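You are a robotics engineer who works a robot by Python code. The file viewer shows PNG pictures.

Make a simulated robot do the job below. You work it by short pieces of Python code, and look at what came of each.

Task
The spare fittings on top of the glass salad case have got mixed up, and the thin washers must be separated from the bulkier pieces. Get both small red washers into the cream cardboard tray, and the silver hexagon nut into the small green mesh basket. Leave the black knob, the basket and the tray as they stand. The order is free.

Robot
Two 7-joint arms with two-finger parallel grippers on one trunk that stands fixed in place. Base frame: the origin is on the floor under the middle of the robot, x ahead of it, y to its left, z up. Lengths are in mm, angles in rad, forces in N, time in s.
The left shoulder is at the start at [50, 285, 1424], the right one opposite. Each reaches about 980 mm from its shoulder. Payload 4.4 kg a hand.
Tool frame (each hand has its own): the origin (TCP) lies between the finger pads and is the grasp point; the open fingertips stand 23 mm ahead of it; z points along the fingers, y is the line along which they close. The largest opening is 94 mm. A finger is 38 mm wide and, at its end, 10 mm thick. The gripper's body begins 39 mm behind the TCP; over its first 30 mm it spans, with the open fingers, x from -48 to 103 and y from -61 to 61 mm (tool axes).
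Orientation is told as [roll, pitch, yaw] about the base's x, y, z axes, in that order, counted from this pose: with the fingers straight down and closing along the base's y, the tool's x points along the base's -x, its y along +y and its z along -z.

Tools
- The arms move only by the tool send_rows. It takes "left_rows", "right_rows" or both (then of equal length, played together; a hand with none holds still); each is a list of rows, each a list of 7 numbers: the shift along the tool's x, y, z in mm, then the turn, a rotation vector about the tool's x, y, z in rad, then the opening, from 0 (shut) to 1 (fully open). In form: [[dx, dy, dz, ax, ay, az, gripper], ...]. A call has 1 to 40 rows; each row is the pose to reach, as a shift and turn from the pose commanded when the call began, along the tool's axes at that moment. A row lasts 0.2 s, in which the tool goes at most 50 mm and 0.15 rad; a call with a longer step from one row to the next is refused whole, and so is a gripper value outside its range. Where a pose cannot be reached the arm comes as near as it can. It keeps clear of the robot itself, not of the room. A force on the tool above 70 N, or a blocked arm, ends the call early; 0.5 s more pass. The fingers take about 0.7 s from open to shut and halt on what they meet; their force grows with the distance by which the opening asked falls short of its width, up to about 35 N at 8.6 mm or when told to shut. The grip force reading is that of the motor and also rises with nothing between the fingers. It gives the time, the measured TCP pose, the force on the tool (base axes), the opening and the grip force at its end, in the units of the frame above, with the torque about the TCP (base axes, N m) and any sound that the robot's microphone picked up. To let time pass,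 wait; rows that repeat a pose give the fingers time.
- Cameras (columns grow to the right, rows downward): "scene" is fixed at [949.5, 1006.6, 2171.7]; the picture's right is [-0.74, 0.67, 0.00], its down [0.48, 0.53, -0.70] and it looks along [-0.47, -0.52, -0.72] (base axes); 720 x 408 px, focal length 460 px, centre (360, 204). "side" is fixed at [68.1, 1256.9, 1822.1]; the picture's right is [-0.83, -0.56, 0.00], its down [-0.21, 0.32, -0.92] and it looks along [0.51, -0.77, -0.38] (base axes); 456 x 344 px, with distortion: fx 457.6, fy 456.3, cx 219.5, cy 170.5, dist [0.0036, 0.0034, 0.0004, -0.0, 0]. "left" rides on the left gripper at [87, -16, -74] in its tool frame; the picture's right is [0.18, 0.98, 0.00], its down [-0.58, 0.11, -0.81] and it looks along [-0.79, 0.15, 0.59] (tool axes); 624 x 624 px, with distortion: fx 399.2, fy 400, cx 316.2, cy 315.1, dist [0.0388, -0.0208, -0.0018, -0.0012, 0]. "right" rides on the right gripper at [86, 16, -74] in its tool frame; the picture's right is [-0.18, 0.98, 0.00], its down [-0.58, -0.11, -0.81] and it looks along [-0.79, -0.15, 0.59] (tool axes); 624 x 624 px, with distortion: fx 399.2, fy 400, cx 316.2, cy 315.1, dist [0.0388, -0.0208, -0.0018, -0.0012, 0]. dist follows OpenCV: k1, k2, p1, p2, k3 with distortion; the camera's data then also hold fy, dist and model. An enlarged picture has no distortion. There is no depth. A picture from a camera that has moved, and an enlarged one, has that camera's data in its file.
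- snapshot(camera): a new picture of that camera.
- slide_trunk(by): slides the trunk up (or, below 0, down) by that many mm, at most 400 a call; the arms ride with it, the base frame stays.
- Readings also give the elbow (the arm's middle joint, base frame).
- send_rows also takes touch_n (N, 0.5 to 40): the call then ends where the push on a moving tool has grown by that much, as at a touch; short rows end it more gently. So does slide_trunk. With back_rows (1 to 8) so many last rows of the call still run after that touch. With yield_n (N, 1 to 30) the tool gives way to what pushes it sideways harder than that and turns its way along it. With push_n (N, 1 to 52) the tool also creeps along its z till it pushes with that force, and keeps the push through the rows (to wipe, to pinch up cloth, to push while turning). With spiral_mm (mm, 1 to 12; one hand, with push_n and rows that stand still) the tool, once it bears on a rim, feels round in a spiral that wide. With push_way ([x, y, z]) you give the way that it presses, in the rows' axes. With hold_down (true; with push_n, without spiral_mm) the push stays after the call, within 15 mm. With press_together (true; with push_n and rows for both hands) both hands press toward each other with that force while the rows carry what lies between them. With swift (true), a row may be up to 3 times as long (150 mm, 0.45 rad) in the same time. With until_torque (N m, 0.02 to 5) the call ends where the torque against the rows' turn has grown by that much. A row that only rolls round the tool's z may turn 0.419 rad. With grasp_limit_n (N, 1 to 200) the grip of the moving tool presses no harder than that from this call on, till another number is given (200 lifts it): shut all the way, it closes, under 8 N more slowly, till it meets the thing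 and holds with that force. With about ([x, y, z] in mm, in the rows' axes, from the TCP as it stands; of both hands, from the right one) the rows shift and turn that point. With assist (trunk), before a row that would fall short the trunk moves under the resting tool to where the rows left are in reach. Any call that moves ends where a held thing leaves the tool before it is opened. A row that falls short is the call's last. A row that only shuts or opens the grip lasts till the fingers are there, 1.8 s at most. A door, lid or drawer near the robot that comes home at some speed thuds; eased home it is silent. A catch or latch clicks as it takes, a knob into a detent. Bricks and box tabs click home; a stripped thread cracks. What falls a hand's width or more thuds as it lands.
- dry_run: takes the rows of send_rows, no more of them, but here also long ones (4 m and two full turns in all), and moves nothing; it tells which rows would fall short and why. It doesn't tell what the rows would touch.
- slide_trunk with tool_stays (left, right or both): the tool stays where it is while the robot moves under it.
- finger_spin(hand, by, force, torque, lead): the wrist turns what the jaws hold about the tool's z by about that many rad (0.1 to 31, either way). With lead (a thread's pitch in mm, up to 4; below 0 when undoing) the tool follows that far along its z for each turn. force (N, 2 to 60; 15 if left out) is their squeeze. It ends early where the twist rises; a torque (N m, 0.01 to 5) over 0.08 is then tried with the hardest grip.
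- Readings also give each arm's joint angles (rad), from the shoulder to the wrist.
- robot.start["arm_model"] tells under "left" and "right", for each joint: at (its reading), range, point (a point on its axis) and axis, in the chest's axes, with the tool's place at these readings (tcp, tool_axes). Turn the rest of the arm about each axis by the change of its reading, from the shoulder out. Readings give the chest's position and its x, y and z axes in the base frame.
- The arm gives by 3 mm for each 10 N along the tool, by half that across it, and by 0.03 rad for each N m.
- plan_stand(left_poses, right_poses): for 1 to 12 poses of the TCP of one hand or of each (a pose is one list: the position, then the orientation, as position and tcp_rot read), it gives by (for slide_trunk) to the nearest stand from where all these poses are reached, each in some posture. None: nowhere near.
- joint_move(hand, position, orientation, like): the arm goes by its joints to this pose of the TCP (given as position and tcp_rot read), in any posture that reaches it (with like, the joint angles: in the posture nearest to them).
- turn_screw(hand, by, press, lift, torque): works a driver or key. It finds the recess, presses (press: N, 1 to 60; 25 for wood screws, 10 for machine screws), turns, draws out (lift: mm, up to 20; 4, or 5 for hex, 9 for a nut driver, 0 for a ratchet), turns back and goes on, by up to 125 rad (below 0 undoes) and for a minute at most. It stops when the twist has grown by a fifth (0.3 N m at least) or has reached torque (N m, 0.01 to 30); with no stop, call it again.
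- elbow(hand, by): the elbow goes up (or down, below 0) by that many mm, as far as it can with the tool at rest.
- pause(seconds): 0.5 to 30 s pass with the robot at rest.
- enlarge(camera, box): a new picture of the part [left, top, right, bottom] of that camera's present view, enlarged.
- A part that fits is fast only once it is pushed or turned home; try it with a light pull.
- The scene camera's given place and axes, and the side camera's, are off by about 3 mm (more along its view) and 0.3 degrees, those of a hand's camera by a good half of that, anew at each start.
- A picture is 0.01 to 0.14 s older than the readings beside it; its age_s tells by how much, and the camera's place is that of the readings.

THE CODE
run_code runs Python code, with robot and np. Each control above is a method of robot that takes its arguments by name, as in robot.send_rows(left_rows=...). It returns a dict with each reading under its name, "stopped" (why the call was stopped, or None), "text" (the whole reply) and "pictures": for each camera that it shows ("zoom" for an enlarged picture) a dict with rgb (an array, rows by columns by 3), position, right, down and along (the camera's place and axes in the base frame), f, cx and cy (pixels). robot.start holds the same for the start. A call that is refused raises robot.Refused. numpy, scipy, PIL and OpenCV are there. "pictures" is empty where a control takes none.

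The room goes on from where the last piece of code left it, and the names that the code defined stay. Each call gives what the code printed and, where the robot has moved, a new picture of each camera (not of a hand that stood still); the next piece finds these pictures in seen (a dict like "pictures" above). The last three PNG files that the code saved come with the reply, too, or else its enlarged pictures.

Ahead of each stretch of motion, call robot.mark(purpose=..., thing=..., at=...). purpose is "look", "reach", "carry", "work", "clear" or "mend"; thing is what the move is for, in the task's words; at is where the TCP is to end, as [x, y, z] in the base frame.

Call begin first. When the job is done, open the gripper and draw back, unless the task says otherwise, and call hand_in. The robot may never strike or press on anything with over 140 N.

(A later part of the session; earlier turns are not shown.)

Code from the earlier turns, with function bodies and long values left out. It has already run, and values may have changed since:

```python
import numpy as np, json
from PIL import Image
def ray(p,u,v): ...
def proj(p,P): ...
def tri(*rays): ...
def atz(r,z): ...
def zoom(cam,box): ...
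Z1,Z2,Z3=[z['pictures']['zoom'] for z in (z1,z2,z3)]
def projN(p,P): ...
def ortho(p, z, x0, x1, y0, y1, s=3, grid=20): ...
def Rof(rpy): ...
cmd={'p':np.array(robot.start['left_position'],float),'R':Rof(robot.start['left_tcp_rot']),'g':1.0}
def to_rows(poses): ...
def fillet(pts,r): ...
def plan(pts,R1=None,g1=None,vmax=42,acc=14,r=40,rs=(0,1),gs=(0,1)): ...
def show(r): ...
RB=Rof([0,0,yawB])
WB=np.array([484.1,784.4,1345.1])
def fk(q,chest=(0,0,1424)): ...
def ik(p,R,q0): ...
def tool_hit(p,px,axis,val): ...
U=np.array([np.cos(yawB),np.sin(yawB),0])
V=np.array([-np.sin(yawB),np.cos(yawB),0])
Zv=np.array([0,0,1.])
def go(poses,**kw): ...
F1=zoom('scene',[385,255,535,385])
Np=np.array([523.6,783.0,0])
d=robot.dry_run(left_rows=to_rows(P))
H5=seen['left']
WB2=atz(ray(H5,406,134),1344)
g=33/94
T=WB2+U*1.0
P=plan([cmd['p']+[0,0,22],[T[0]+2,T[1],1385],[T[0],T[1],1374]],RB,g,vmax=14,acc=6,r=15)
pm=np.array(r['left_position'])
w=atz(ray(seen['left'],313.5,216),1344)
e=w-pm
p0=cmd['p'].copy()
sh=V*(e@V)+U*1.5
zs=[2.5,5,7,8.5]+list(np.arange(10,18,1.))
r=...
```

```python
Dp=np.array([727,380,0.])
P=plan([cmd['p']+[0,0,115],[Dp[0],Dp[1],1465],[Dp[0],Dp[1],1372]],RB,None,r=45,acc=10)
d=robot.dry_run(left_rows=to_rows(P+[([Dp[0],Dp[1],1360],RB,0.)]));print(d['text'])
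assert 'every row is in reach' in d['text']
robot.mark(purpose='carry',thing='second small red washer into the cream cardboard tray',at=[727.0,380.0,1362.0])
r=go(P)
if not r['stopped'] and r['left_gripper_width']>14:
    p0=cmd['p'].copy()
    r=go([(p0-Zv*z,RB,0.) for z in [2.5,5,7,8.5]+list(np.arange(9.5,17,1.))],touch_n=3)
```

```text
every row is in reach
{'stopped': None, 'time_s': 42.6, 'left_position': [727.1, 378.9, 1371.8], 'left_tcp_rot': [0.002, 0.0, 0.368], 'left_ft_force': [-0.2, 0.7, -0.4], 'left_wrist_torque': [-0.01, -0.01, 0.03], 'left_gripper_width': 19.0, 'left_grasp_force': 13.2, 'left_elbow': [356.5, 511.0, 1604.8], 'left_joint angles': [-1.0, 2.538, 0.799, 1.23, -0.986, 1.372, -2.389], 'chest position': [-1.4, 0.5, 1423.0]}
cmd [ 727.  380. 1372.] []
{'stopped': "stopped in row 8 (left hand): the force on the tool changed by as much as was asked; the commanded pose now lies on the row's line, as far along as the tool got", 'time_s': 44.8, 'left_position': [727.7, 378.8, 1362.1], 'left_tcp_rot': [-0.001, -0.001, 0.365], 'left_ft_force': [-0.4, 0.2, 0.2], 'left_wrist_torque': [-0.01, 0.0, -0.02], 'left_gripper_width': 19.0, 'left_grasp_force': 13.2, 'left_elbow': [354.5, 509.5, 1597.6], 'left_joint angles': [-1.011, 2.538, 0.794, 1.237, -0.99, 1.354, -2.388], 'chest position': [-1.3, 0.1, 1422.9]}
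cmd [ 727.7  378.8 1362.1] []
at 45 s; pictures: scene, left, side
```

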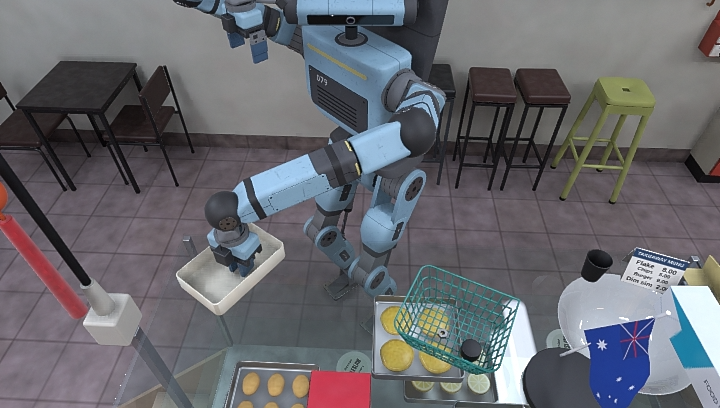

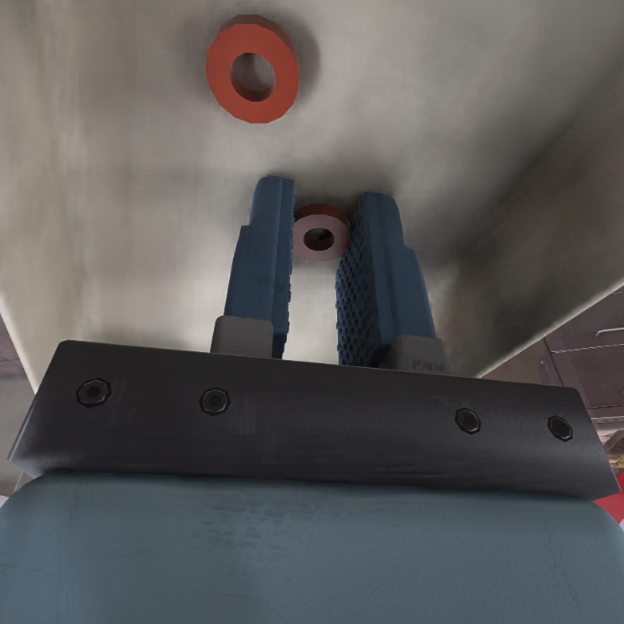

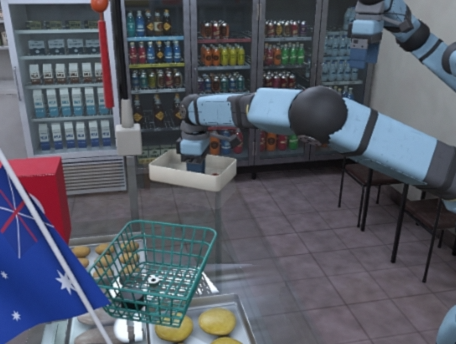

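```python
robot.mark(purpose='clear',thing='second small red washer',at=[620.0,390.0,1560.0])
r=go([(cmd['p'].copy(),RB,33/94)])
P=plan([cmd['p']+[0,0,100],[620,390,1560]],RB,1.0,r=45,acc=12,gs=(.3,.95))
d=robot.dry_run(left_rows=to_rows(P));print(d['text'])
assert 'every row is in reach' in d['text']
r=go(P)
K1=zoom('scene',[385,255,535,385]);K2=zoom('scene',[165,205,295,325]);K3=zoom('side',[80,210,225,335])
Image.fromarray(np.vstack([np.hstack([Z1['rgb'],K1['rgb']]),np.hstack([Z2['rgb'],K2['rgb']])])).save('end1.png')
Image.fromarray(np.hstack([Z3['rgb'],K3['rgb']])).save('end2.png')
```

```text
{'stopped': None, 'time_s': 45.4, 'left_position': [727.6, 378.9, 1362.1], 'left_tcp_rot': [-0.001, -0.001, 0.365], 'left_ft_force': [-0.4, 0.1, 0.2], 'left_wrist_torque': [-0.01, 0.0, 0.0], 'left_gripper_width': 32.9, 'left_grasp_force': 0.0, 'left_elbow': [354.5, 509.5, 1597.6], 'left_joint angles': [-1.011, 2.538, 0.794, 1.237, -0.99, 1.354, -2.388], 'chest position': [-1.3, 0.1, 1423.0]}
cmd [ 727.7  378.8 1362.1] []
every row is in reach
{'stopped': None, 'time_s': 47.6, 'left_position': [618.5, 391.1, 1558.8], 'left_tcp_rot': [-0.002, -0.005, 0.366], 'left_ft_force': [-0.2, -1.1, 0.2], 'left_wrist_torque': [0.01, 0.0, 0.0], 'left_gripper_width': 93.0, 'left_grasp_force': 0.1, 'left_elbow': [251.6, 547.7, 1678.4], 'left_joint angles': [-0.634, 2.423, 0.817, 1.412, -0.925, 1.644, -2.321], 'chest position': [0.9, -0.1, 1423.0]}
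cmd [ 620.  390. 1560.] []
at 48 s; pictures: scene, left, side, end1.png, end2.png
```

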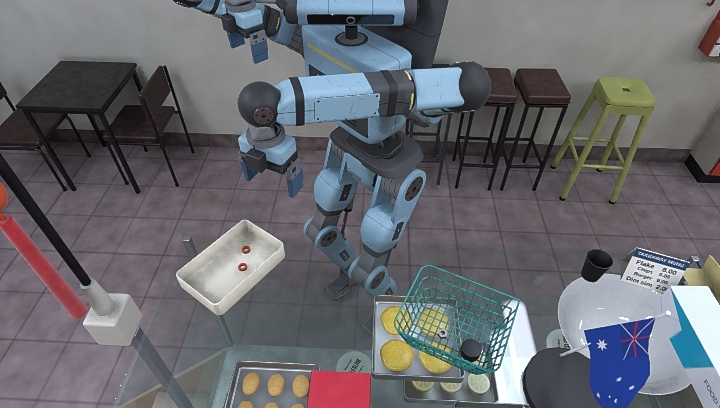

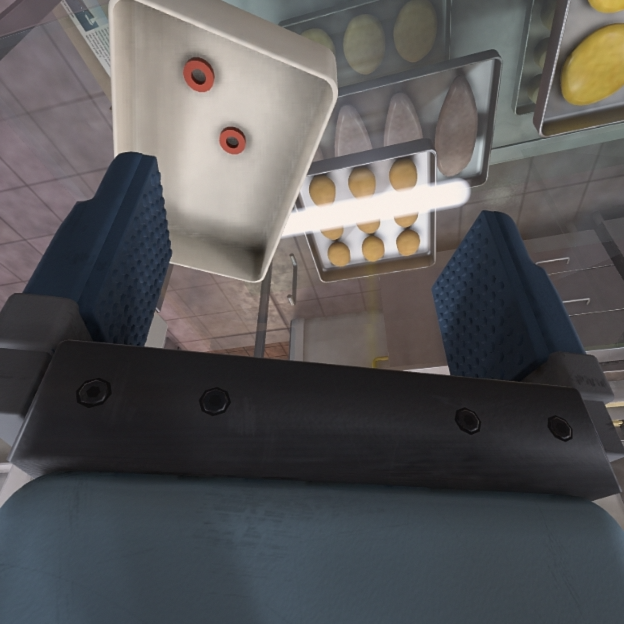

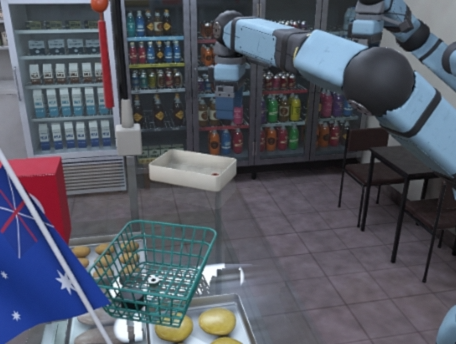

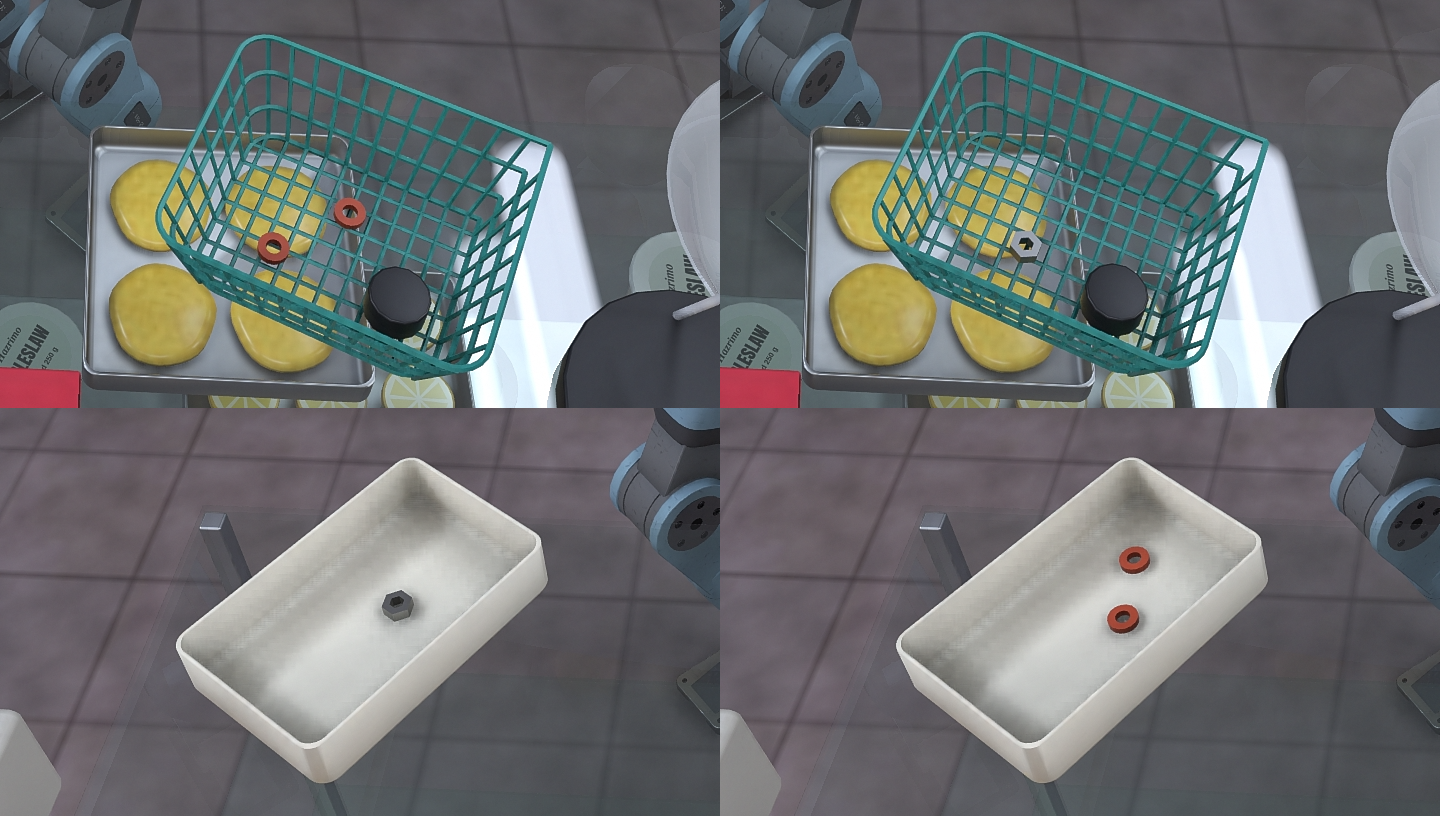

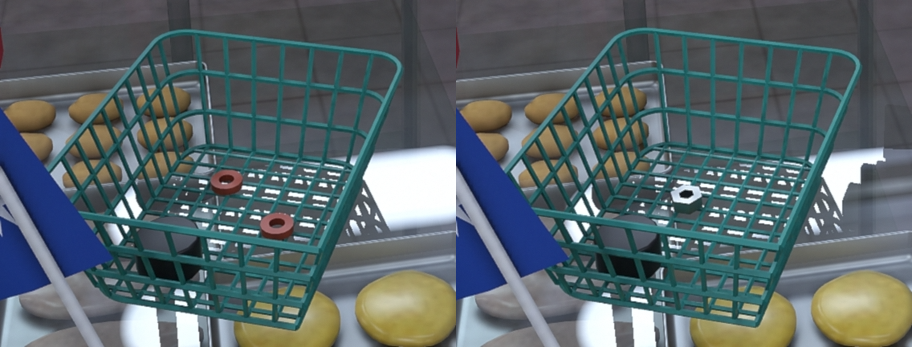

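Request:
hand_in()

```text
Handed in.
```

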